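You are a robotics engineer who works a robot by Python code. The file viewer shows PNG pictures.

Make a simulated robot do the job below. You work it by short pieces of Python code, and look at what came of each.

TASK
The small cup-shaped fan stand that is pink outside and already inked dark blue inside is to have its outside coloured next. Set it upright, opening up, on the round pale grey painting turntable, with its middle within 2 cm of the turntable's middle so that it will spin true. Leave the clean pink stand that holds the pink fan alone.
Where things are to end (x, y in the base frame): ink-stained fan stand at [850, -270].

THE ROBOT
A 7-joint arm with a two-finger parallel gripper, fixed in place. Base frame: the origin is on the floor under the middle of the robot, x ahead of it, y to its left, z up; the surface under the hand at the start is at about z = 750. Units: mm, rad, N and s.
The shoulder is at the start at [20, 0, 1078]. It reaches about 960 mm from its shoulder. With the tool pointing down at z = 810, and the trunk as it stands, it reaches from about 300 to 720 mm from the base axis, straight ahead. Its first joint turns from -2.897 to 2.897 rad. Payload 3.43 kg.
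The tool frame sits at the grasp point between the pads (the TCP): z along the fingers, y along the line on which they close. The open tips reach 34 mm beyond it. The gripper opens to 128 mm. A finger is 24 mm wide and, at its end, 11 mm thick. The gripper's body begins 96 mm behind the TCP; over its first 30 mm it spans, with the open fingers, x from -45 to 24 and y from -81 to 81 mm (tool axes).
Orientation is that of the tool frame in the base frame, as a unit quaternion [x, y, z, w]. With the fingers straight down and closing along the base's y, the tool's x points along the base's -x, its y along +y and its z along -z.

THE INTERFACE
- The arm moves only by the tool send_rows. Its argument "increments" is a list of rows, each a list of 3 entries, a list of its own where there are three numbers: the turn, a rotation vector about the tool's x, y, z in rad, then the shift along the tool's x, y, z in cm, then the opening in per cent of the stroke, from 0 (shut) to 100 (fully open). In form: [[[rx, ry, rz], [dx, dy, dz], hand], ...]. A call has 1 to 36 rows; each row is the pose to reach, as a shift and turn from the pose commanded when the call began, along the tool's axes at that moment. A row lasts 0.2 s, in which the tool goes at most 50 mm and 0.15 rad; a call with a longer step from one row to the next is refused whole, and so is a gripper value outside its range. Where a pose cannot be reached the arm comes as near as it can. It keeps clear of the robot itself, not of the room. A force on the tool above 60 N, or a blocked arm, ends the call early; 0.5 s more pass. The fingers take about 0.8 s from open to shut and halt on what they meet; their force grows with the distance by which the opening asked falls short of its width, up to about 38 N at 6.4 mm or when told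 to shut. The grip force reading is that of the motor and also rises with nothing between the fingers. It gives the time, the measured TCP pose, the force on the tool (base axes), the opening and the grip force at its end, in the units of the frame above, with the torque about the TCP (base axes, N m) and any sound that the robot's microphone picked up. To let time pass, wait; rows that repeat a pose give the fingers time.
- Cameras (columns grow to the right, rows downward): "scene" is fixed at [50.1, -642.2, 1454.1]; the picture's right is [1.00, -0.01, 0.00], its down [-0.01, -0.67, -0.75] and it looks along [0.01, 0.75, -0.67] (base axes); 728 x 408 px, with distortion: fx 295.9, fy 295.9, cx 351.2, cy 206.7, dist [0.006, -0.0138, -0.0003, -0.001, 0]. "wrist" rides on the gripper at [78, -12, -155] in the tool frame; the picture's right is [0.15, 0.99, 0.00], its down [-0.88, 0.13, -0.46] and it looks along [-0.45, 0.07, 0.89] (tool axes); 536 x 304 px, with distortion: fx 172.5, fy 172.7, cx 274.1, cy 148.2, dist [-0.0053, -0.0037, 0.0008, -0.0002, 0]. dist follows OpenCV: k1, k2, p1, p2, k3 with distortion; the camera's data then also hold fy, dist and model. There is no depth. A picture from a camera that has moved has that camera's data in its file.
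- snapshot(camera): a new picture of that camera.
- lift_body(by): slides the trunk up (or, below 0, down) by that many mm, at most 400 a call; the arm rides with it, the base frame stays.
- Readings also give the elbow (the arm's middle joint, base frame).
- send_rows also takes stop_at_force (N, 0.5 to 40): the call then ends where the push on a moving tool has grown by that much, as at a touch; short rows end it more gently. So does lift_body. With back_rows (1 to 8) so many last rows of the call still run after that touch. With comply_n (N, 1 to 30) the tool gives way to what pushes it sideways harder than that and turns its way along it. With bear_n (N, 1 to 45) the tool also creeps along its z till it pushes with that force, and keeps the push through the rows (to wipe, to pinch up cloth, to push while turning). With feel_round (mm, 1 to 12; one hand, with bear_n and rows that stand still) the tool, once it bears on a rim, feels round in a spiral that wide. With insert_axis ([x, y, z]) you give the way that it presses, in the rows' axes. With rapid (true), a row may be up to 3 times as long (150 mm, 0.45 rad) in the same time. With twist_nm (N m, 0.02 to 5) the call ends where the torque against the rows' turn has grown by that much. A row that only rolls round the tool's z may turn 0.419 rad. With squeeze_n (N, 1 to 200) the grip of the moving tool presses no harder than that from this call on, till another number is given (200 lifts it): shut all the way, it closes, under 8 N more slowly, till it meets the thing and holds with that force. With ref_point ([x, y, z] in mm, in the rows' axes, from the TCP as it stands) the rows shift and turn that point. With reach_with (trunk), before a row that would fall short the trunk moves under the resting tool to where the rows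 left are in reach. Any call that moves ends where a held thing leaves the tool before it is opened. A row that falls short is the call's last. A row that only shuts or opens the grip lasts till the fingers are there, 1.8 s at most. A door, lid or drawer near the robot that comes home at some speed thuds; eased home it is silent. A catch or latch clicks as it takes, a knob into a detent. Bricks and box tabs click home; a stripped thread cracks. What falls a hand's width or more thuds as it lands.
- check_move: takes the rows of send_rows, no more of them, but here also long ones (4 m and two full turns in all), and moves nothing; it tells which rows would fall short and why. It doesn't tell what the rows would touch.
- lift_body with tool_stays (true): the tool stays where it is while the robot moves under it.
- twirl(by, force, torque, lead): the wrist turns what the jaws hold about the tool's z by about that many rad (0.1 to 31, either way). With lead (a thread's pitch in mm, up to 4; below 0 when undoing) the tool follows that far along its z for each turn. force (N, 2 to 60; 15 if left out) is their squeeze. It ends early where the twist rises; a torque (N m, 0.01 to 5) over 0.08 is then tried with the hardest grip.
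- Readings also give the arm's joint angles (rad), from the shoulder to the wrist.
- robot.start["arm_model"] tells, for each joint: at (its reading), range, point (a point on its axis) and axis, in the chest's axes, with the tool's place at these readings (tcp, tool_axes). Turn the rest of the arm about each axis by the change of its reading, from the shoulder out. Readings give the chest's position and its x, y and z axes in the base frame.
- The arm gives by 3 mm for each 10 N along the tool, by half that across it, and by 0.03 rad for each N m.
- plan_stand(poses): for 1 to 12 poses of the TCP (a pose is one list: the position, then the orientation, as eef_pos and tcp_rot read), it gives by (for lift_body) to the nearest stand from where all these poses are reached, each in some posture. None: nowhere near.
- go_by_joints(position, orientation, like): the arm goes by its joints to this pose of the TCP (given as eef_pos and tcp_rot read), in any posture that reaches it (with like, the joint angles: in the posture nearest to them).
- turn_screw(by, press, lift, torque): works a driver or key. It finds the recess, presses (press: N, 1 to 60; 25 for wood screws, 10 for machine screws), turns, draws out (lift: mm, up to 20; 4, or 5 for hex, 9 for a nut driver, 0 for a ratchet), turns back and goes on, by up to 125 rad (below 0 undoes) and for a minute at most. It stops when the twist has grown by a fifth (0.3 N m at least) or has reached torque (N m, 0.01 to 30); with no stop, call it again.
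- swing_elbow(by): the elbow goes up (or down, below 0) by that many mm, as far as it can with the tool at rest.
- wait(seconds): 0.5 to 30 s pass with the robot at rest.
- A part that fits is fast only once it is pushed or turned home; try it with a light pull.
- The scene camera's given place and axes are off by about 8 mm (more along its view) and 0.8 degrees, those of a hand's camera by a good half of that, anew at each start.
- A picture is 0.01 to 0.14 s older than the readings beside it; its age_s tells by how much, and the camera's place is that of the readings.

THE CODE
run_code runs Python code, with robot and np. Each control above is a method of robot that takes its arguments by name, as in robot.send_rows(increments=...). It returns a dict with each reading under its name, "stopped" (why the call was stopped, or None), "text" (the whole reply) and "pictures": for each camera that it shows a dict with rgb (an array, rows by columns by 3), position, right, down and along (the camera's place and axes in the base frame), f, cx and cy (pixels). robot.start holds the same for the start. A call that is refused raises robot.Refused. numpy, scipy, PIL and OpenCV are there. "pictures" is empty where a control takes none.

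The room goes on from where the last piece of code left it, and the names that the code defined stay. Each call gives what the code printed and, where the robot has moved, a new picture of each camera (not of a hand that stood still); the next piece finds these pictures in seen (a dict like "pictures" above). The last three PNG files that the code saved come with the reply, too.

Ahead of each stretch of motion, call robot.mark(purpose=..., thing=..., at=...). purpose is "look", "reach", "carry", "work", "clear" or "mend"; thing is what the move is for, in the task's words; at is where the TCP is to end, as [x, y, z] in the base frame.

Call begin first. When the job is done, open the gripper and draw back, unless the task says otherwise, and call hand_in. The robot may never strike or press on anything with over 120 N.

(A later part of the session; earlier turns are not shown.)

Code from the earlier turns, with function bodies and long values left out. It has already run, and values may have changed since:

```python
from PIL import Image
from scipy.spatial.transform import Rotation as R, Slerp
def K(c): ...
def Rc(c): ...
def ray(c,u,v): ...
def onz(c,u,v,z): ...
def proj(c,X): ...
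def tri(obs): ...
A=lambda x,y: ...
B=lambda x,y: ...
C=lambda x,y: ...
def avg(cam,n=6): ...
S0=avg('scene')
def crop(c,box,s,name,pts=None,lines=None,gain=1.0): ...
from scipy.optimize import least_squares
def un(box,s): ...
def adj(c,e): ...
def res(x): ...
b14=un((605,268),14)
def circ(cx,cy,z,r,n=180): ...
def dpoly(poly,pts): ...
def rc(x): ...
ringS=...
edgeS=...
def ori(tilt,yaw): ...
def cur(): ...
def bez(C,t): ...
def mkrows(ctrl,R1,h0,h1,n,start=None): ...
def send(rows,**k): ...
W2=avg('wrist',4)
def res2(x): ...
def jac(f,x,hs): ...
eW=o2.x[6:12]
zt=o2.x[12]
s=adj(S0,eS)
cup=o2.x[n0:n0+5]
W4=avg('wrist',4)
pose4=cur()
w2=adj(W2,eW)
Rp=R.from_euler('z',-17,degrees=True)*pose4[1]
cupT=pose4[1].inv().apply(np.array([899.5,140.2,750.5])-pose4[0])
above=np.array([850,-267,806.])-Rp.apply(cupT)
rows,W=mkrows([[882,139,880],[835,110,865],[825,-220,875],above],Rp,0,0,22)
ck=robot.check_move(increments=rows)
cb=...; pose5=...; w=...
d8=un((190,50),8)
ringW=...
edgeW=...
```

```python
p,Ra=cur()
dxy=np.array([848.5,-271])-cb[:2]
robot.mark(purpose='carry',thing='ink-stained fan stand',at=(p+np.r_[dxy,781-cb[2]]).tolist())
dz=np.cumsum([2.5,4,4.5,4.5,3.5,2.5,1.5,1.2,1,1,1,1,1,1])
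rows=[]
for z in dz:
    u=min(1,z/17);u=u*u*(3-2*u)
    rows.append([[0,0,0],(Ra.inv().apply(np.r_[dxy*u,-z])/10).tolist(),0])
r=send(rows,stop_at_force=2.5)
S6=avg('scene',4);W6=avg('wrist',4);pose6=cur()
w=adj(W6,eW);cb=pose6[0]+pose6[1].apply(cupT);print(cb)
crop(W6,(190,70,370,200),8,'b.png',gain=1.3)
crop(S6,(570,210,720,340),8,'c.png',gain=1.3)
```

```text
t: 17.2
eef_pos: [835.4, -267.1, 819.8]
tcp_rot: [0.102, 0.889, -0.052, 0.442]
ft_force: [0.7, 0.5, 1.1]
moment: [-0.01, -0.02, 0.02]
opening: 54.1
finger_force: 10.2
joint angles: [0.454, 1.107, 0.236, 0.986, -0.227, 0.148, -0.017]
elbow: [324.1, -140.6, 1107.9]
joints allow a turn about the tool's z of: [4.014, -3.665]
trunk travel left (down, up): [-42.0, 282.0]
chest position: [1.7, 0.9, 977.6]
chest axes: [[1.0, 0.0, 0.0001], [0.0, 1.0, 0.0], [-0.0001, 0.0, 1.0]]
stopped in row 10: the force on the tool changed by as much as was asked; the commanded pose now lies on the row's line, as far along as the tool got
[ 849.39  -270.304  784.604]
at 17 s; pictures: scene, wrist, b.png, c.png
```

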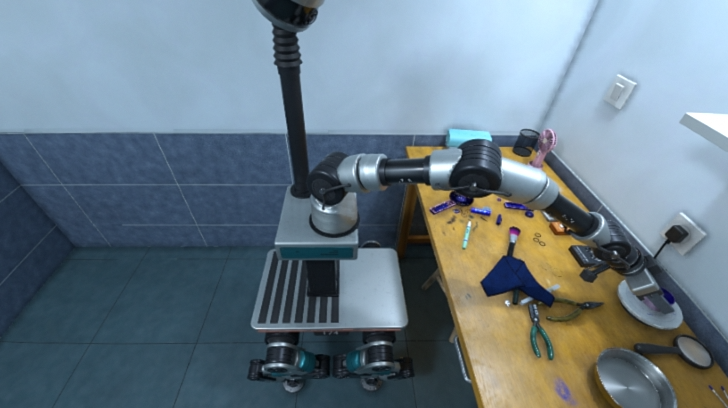

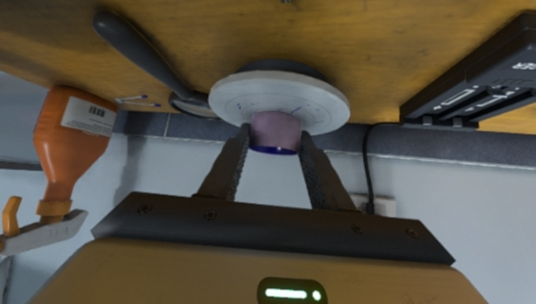

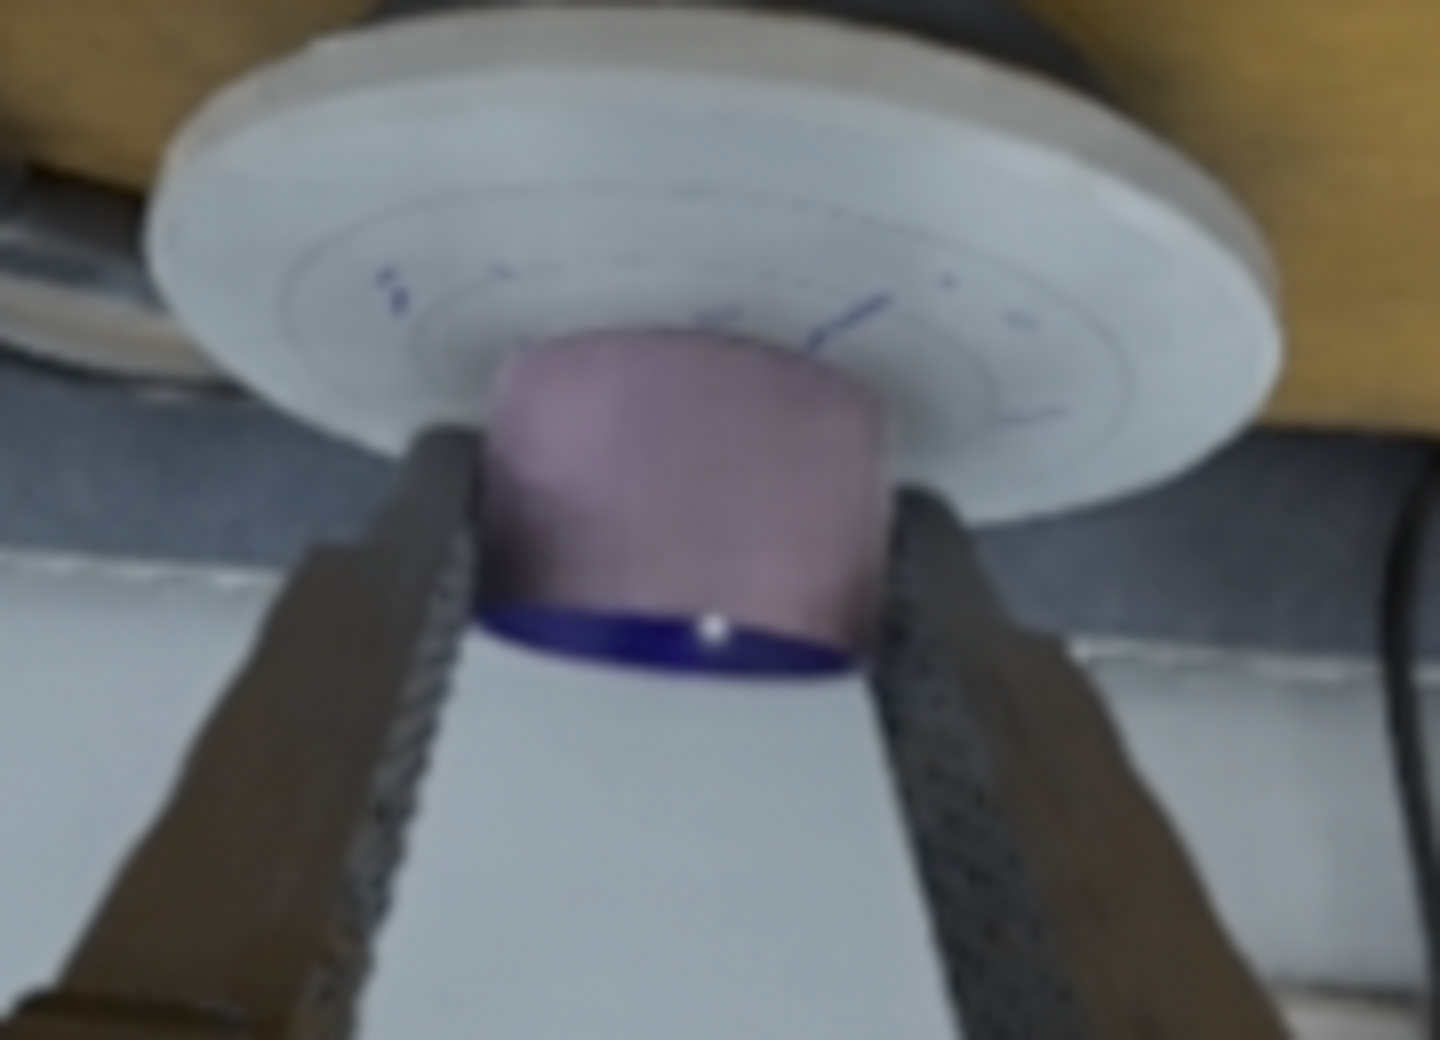

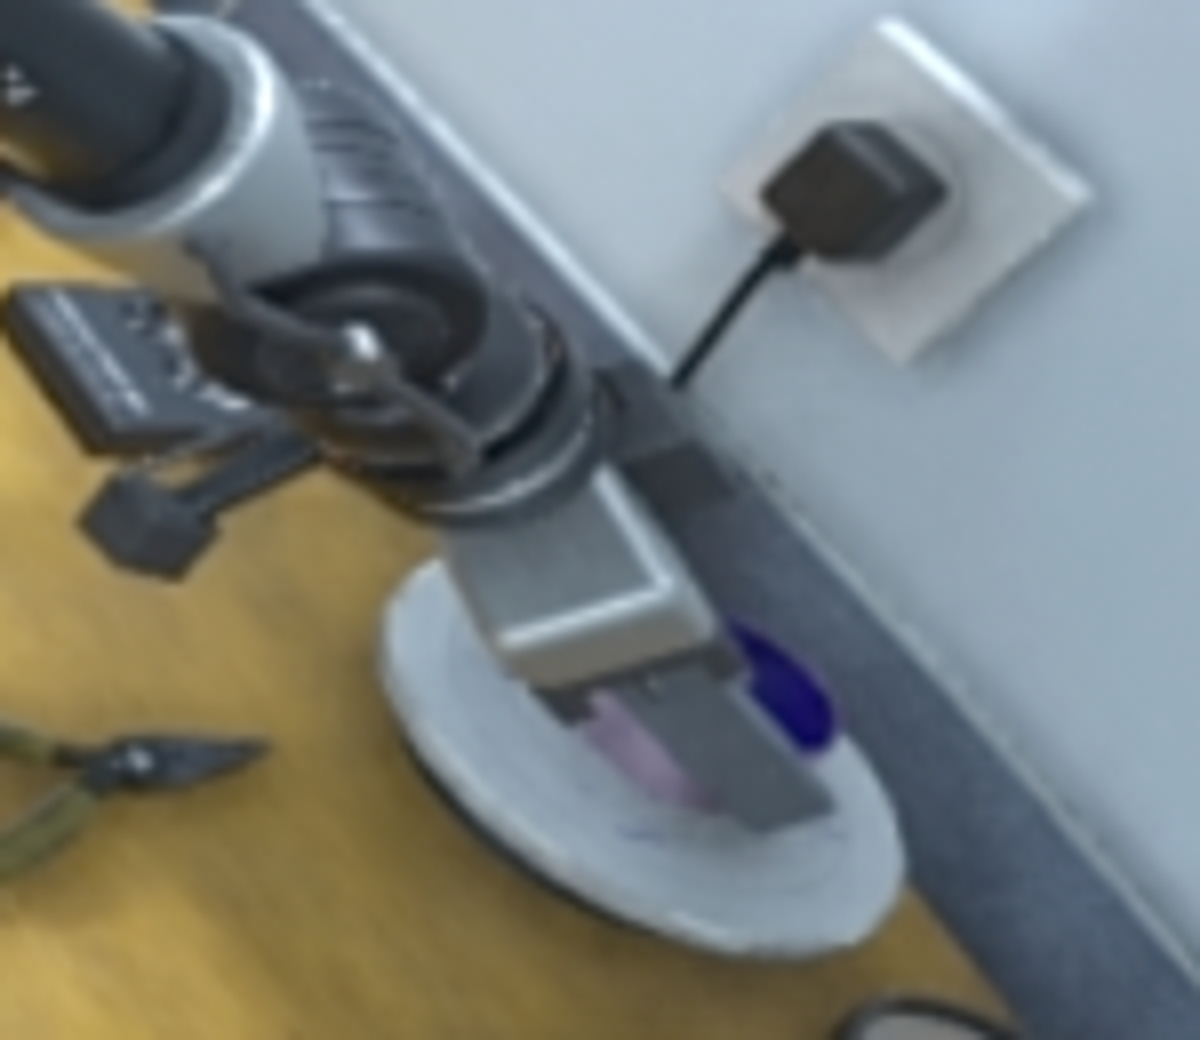

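```python
p,Ra=cur()
back=p+Ra.apply([-8,0,-125])
robot.mark(purpose='clear',thing='ink-stained fan stand',at=back.tolist())
r=send([[[0,0,0],[0,0,0],70]])
if r['opening']>80:
    rows,W=mkrows([back],None,70,100,9)
    r=send(rows)
S7=avg('scene',5);W7=avg('wrist',5);pose7=cur()
w=adj(W7,eW)
crop(W7,(220,50,350,130),11,'a.png',gain=1.3)
crop(S7,(605,268,695,338),14,'b.png')
im=Image.new('RGB',(1968,834))
for i,c in enumerate((S0,S7)): im.paste(Image.fromarray(c['rgb']).crop((400,130,728,408)).resize((984,834),Image.BICUBIC),(984*i,0))
im.save('c.png')
```

```text
t: 17.9
eef_pos: [835.2, -266.3, 819.0]
tcp_rot: [0.102, 0.889, -0.052, 0.442]
ft_force: [0.5, 0.3, 0.1]
mean force: [-0.29, 0.25, -0.01]
moment: [0.01, -0.02, 0.01]
opening: 89.4
finger_force: 0.0
joint angles: [0.452, 1.107, 0.234, 0.99, -0.227, 0.147, -0.014]
elbow: [327.7, -138.8, 1108.4]
joints allow a turn about the tool's z of: [4.014, -3.665]
trunk travel left (down, up): [-42.0, 282.0]
chest position: [1.7, 0.9, 977.6]
chest axes: [[1.0, 0.0, 0.0], [0.0, 1.0, 0.0], [0.0, 0.0, 1.0]]
t: 20.2
eef_pos: [743.5, -246.3, 902.6]
tcp_rot: [0.101, 0.89, -0.052, 0.442]
ft_force: [0.4, -0.2, -0.4]
moment: [-0.01, -0.02, -0.04]
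opening: 126.4
finger_force: 0.1
joint angles: [0.524, 0.716, 0.241, 1.492, -0.202, 0.035, 0.007]
elbow: [252.1, -122.8, 1227.6]
joints allow a turn about the tool's z of: [4.363, -4.014]
trunk travel left (down, up): [-42.0, 282.0]
chest position: [1.7, 0.9, 977.6]
chest axes: [[1.0, 0.0, 0.0001], [0.0, 1.0, 0.0], [-0.0001, 0.0, 1.0]]
at 20 s; pictures: scene, wrist, a.png, b.png, c.png
```

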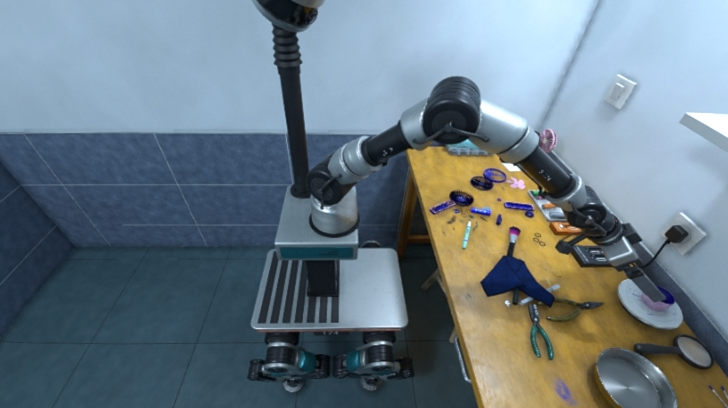

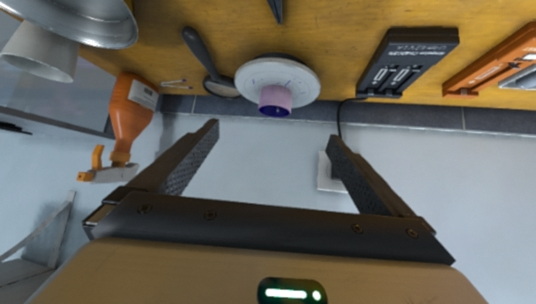

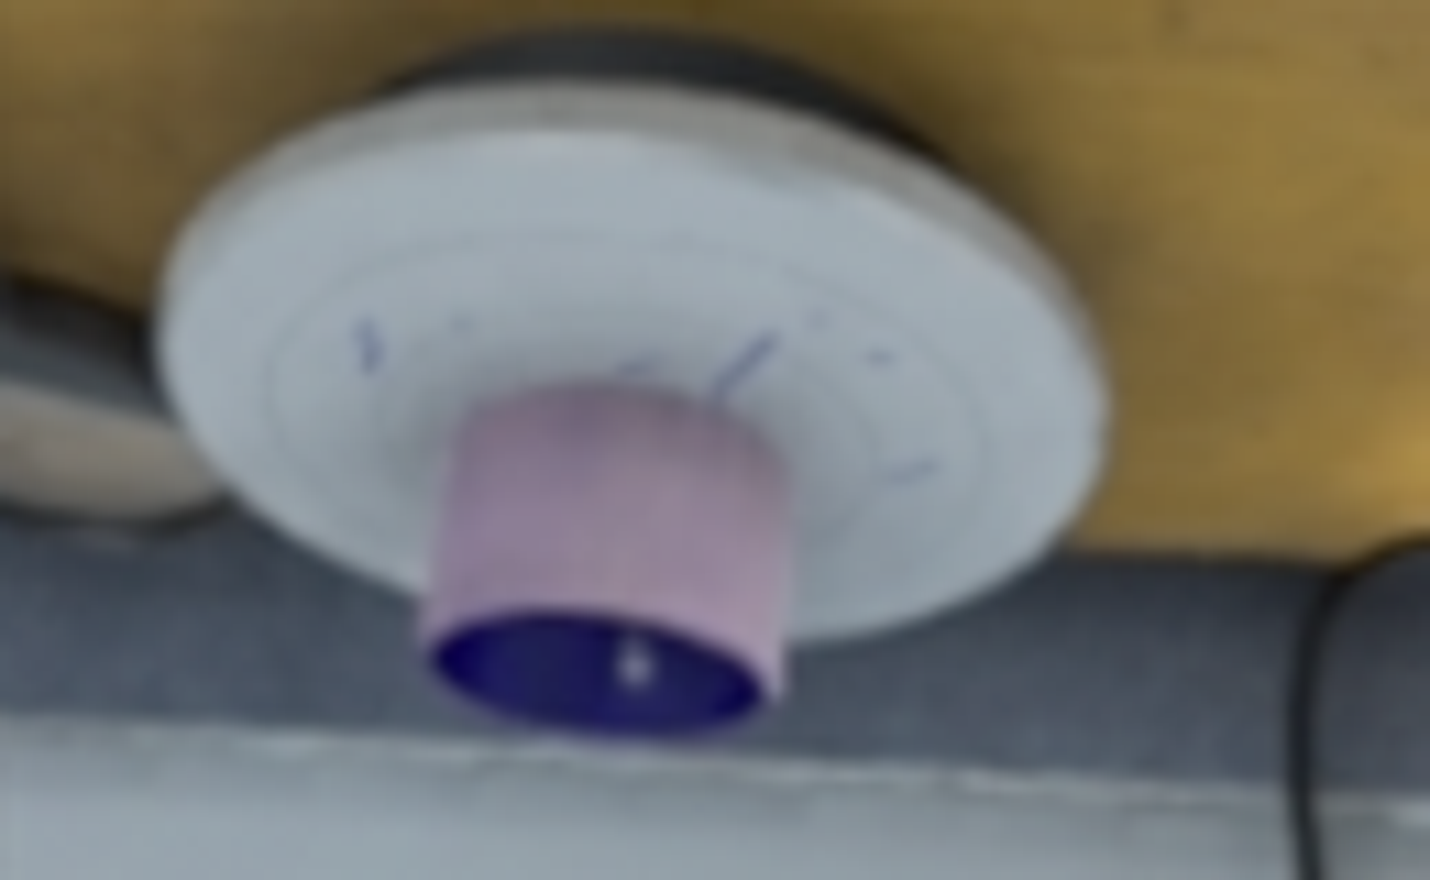

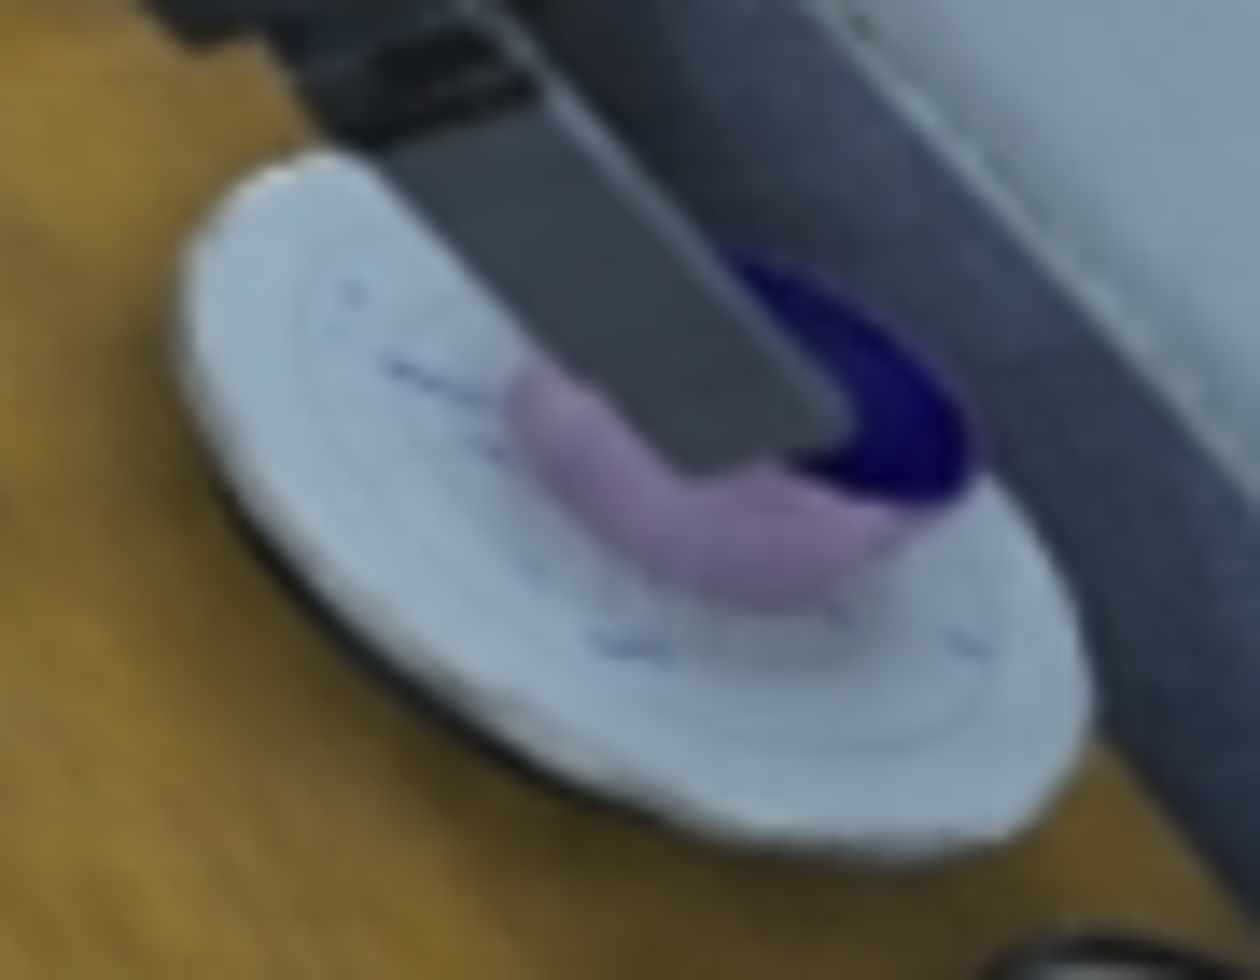

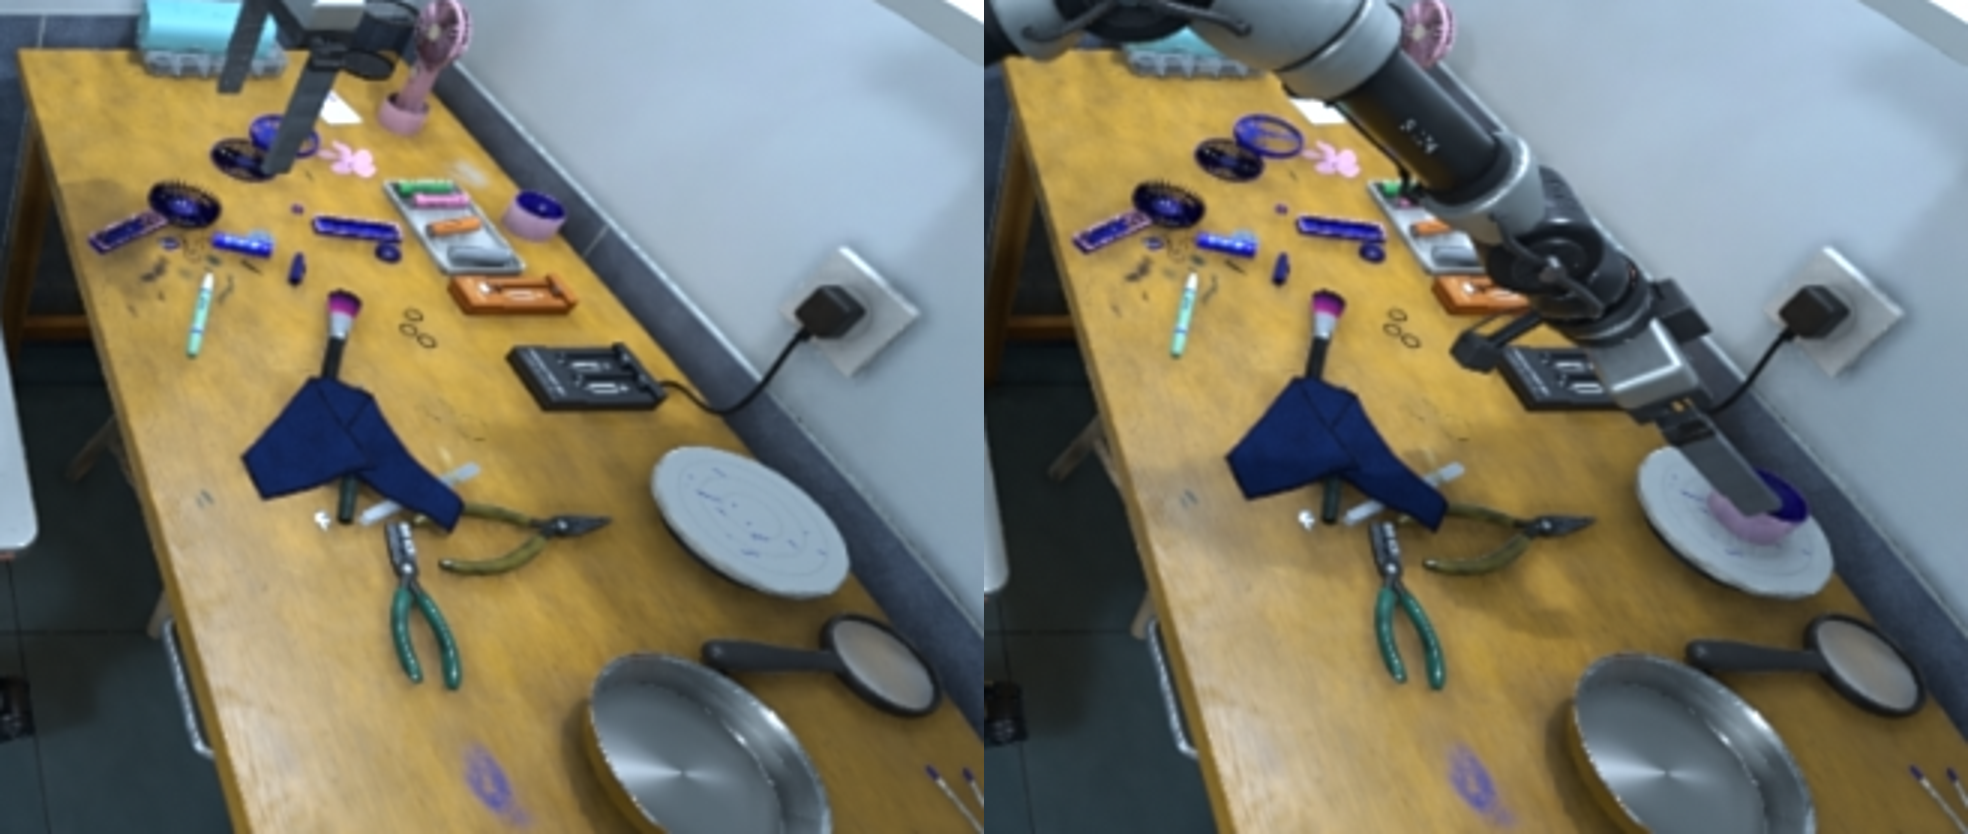

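```python
e11=un((220,50),11)
def fitc(c,pts,z,r=None):
    Q=np.array([onz(c,*p,z) for p in pts]);return least_squares(lambda x:np.hypot(Q[:,0]-x[0],Q[:,1]-x[1])-(r or x[2]),[850,-270,r or 50]).x
z=783
t1=fitc(w,[e11(*p) for p in [(266,390),(320,295),(460,240),(600,232),(790,270),(930,355),(985,450),(940,540),(330,510)]],z)
c1=fitc(w,[e11(*p) for p in [(432,660),(480,620),(560,608),(660,622),(740,665),(760,705),(700,735),(600,738),(490,708)]],z+33.4)
t2=fitc(s,ringS,z);c2=fitc(s,[b14(*p) for p in [(502,410),(530,475),(600,545),(690,597),(770,612),(830,595)]],z,27.7)
print(t1,c1,np.hypot(*(t1-c1)[:2]));print(t2,c2,np.hypot(*(t2-c2)[:2]))
```

```text
[ 847.151 -271.93    55.929] [ 855.533 -272.799   25.639] 8.42704665034819
[ 843.378 -268.464   54.998] [ 851.299 -269.257   27.7  ] 7.959795748248723
at 20 s; pictures: none, as the robot has not moved
```

Request:
hand_in()

```text
Handed in.
```

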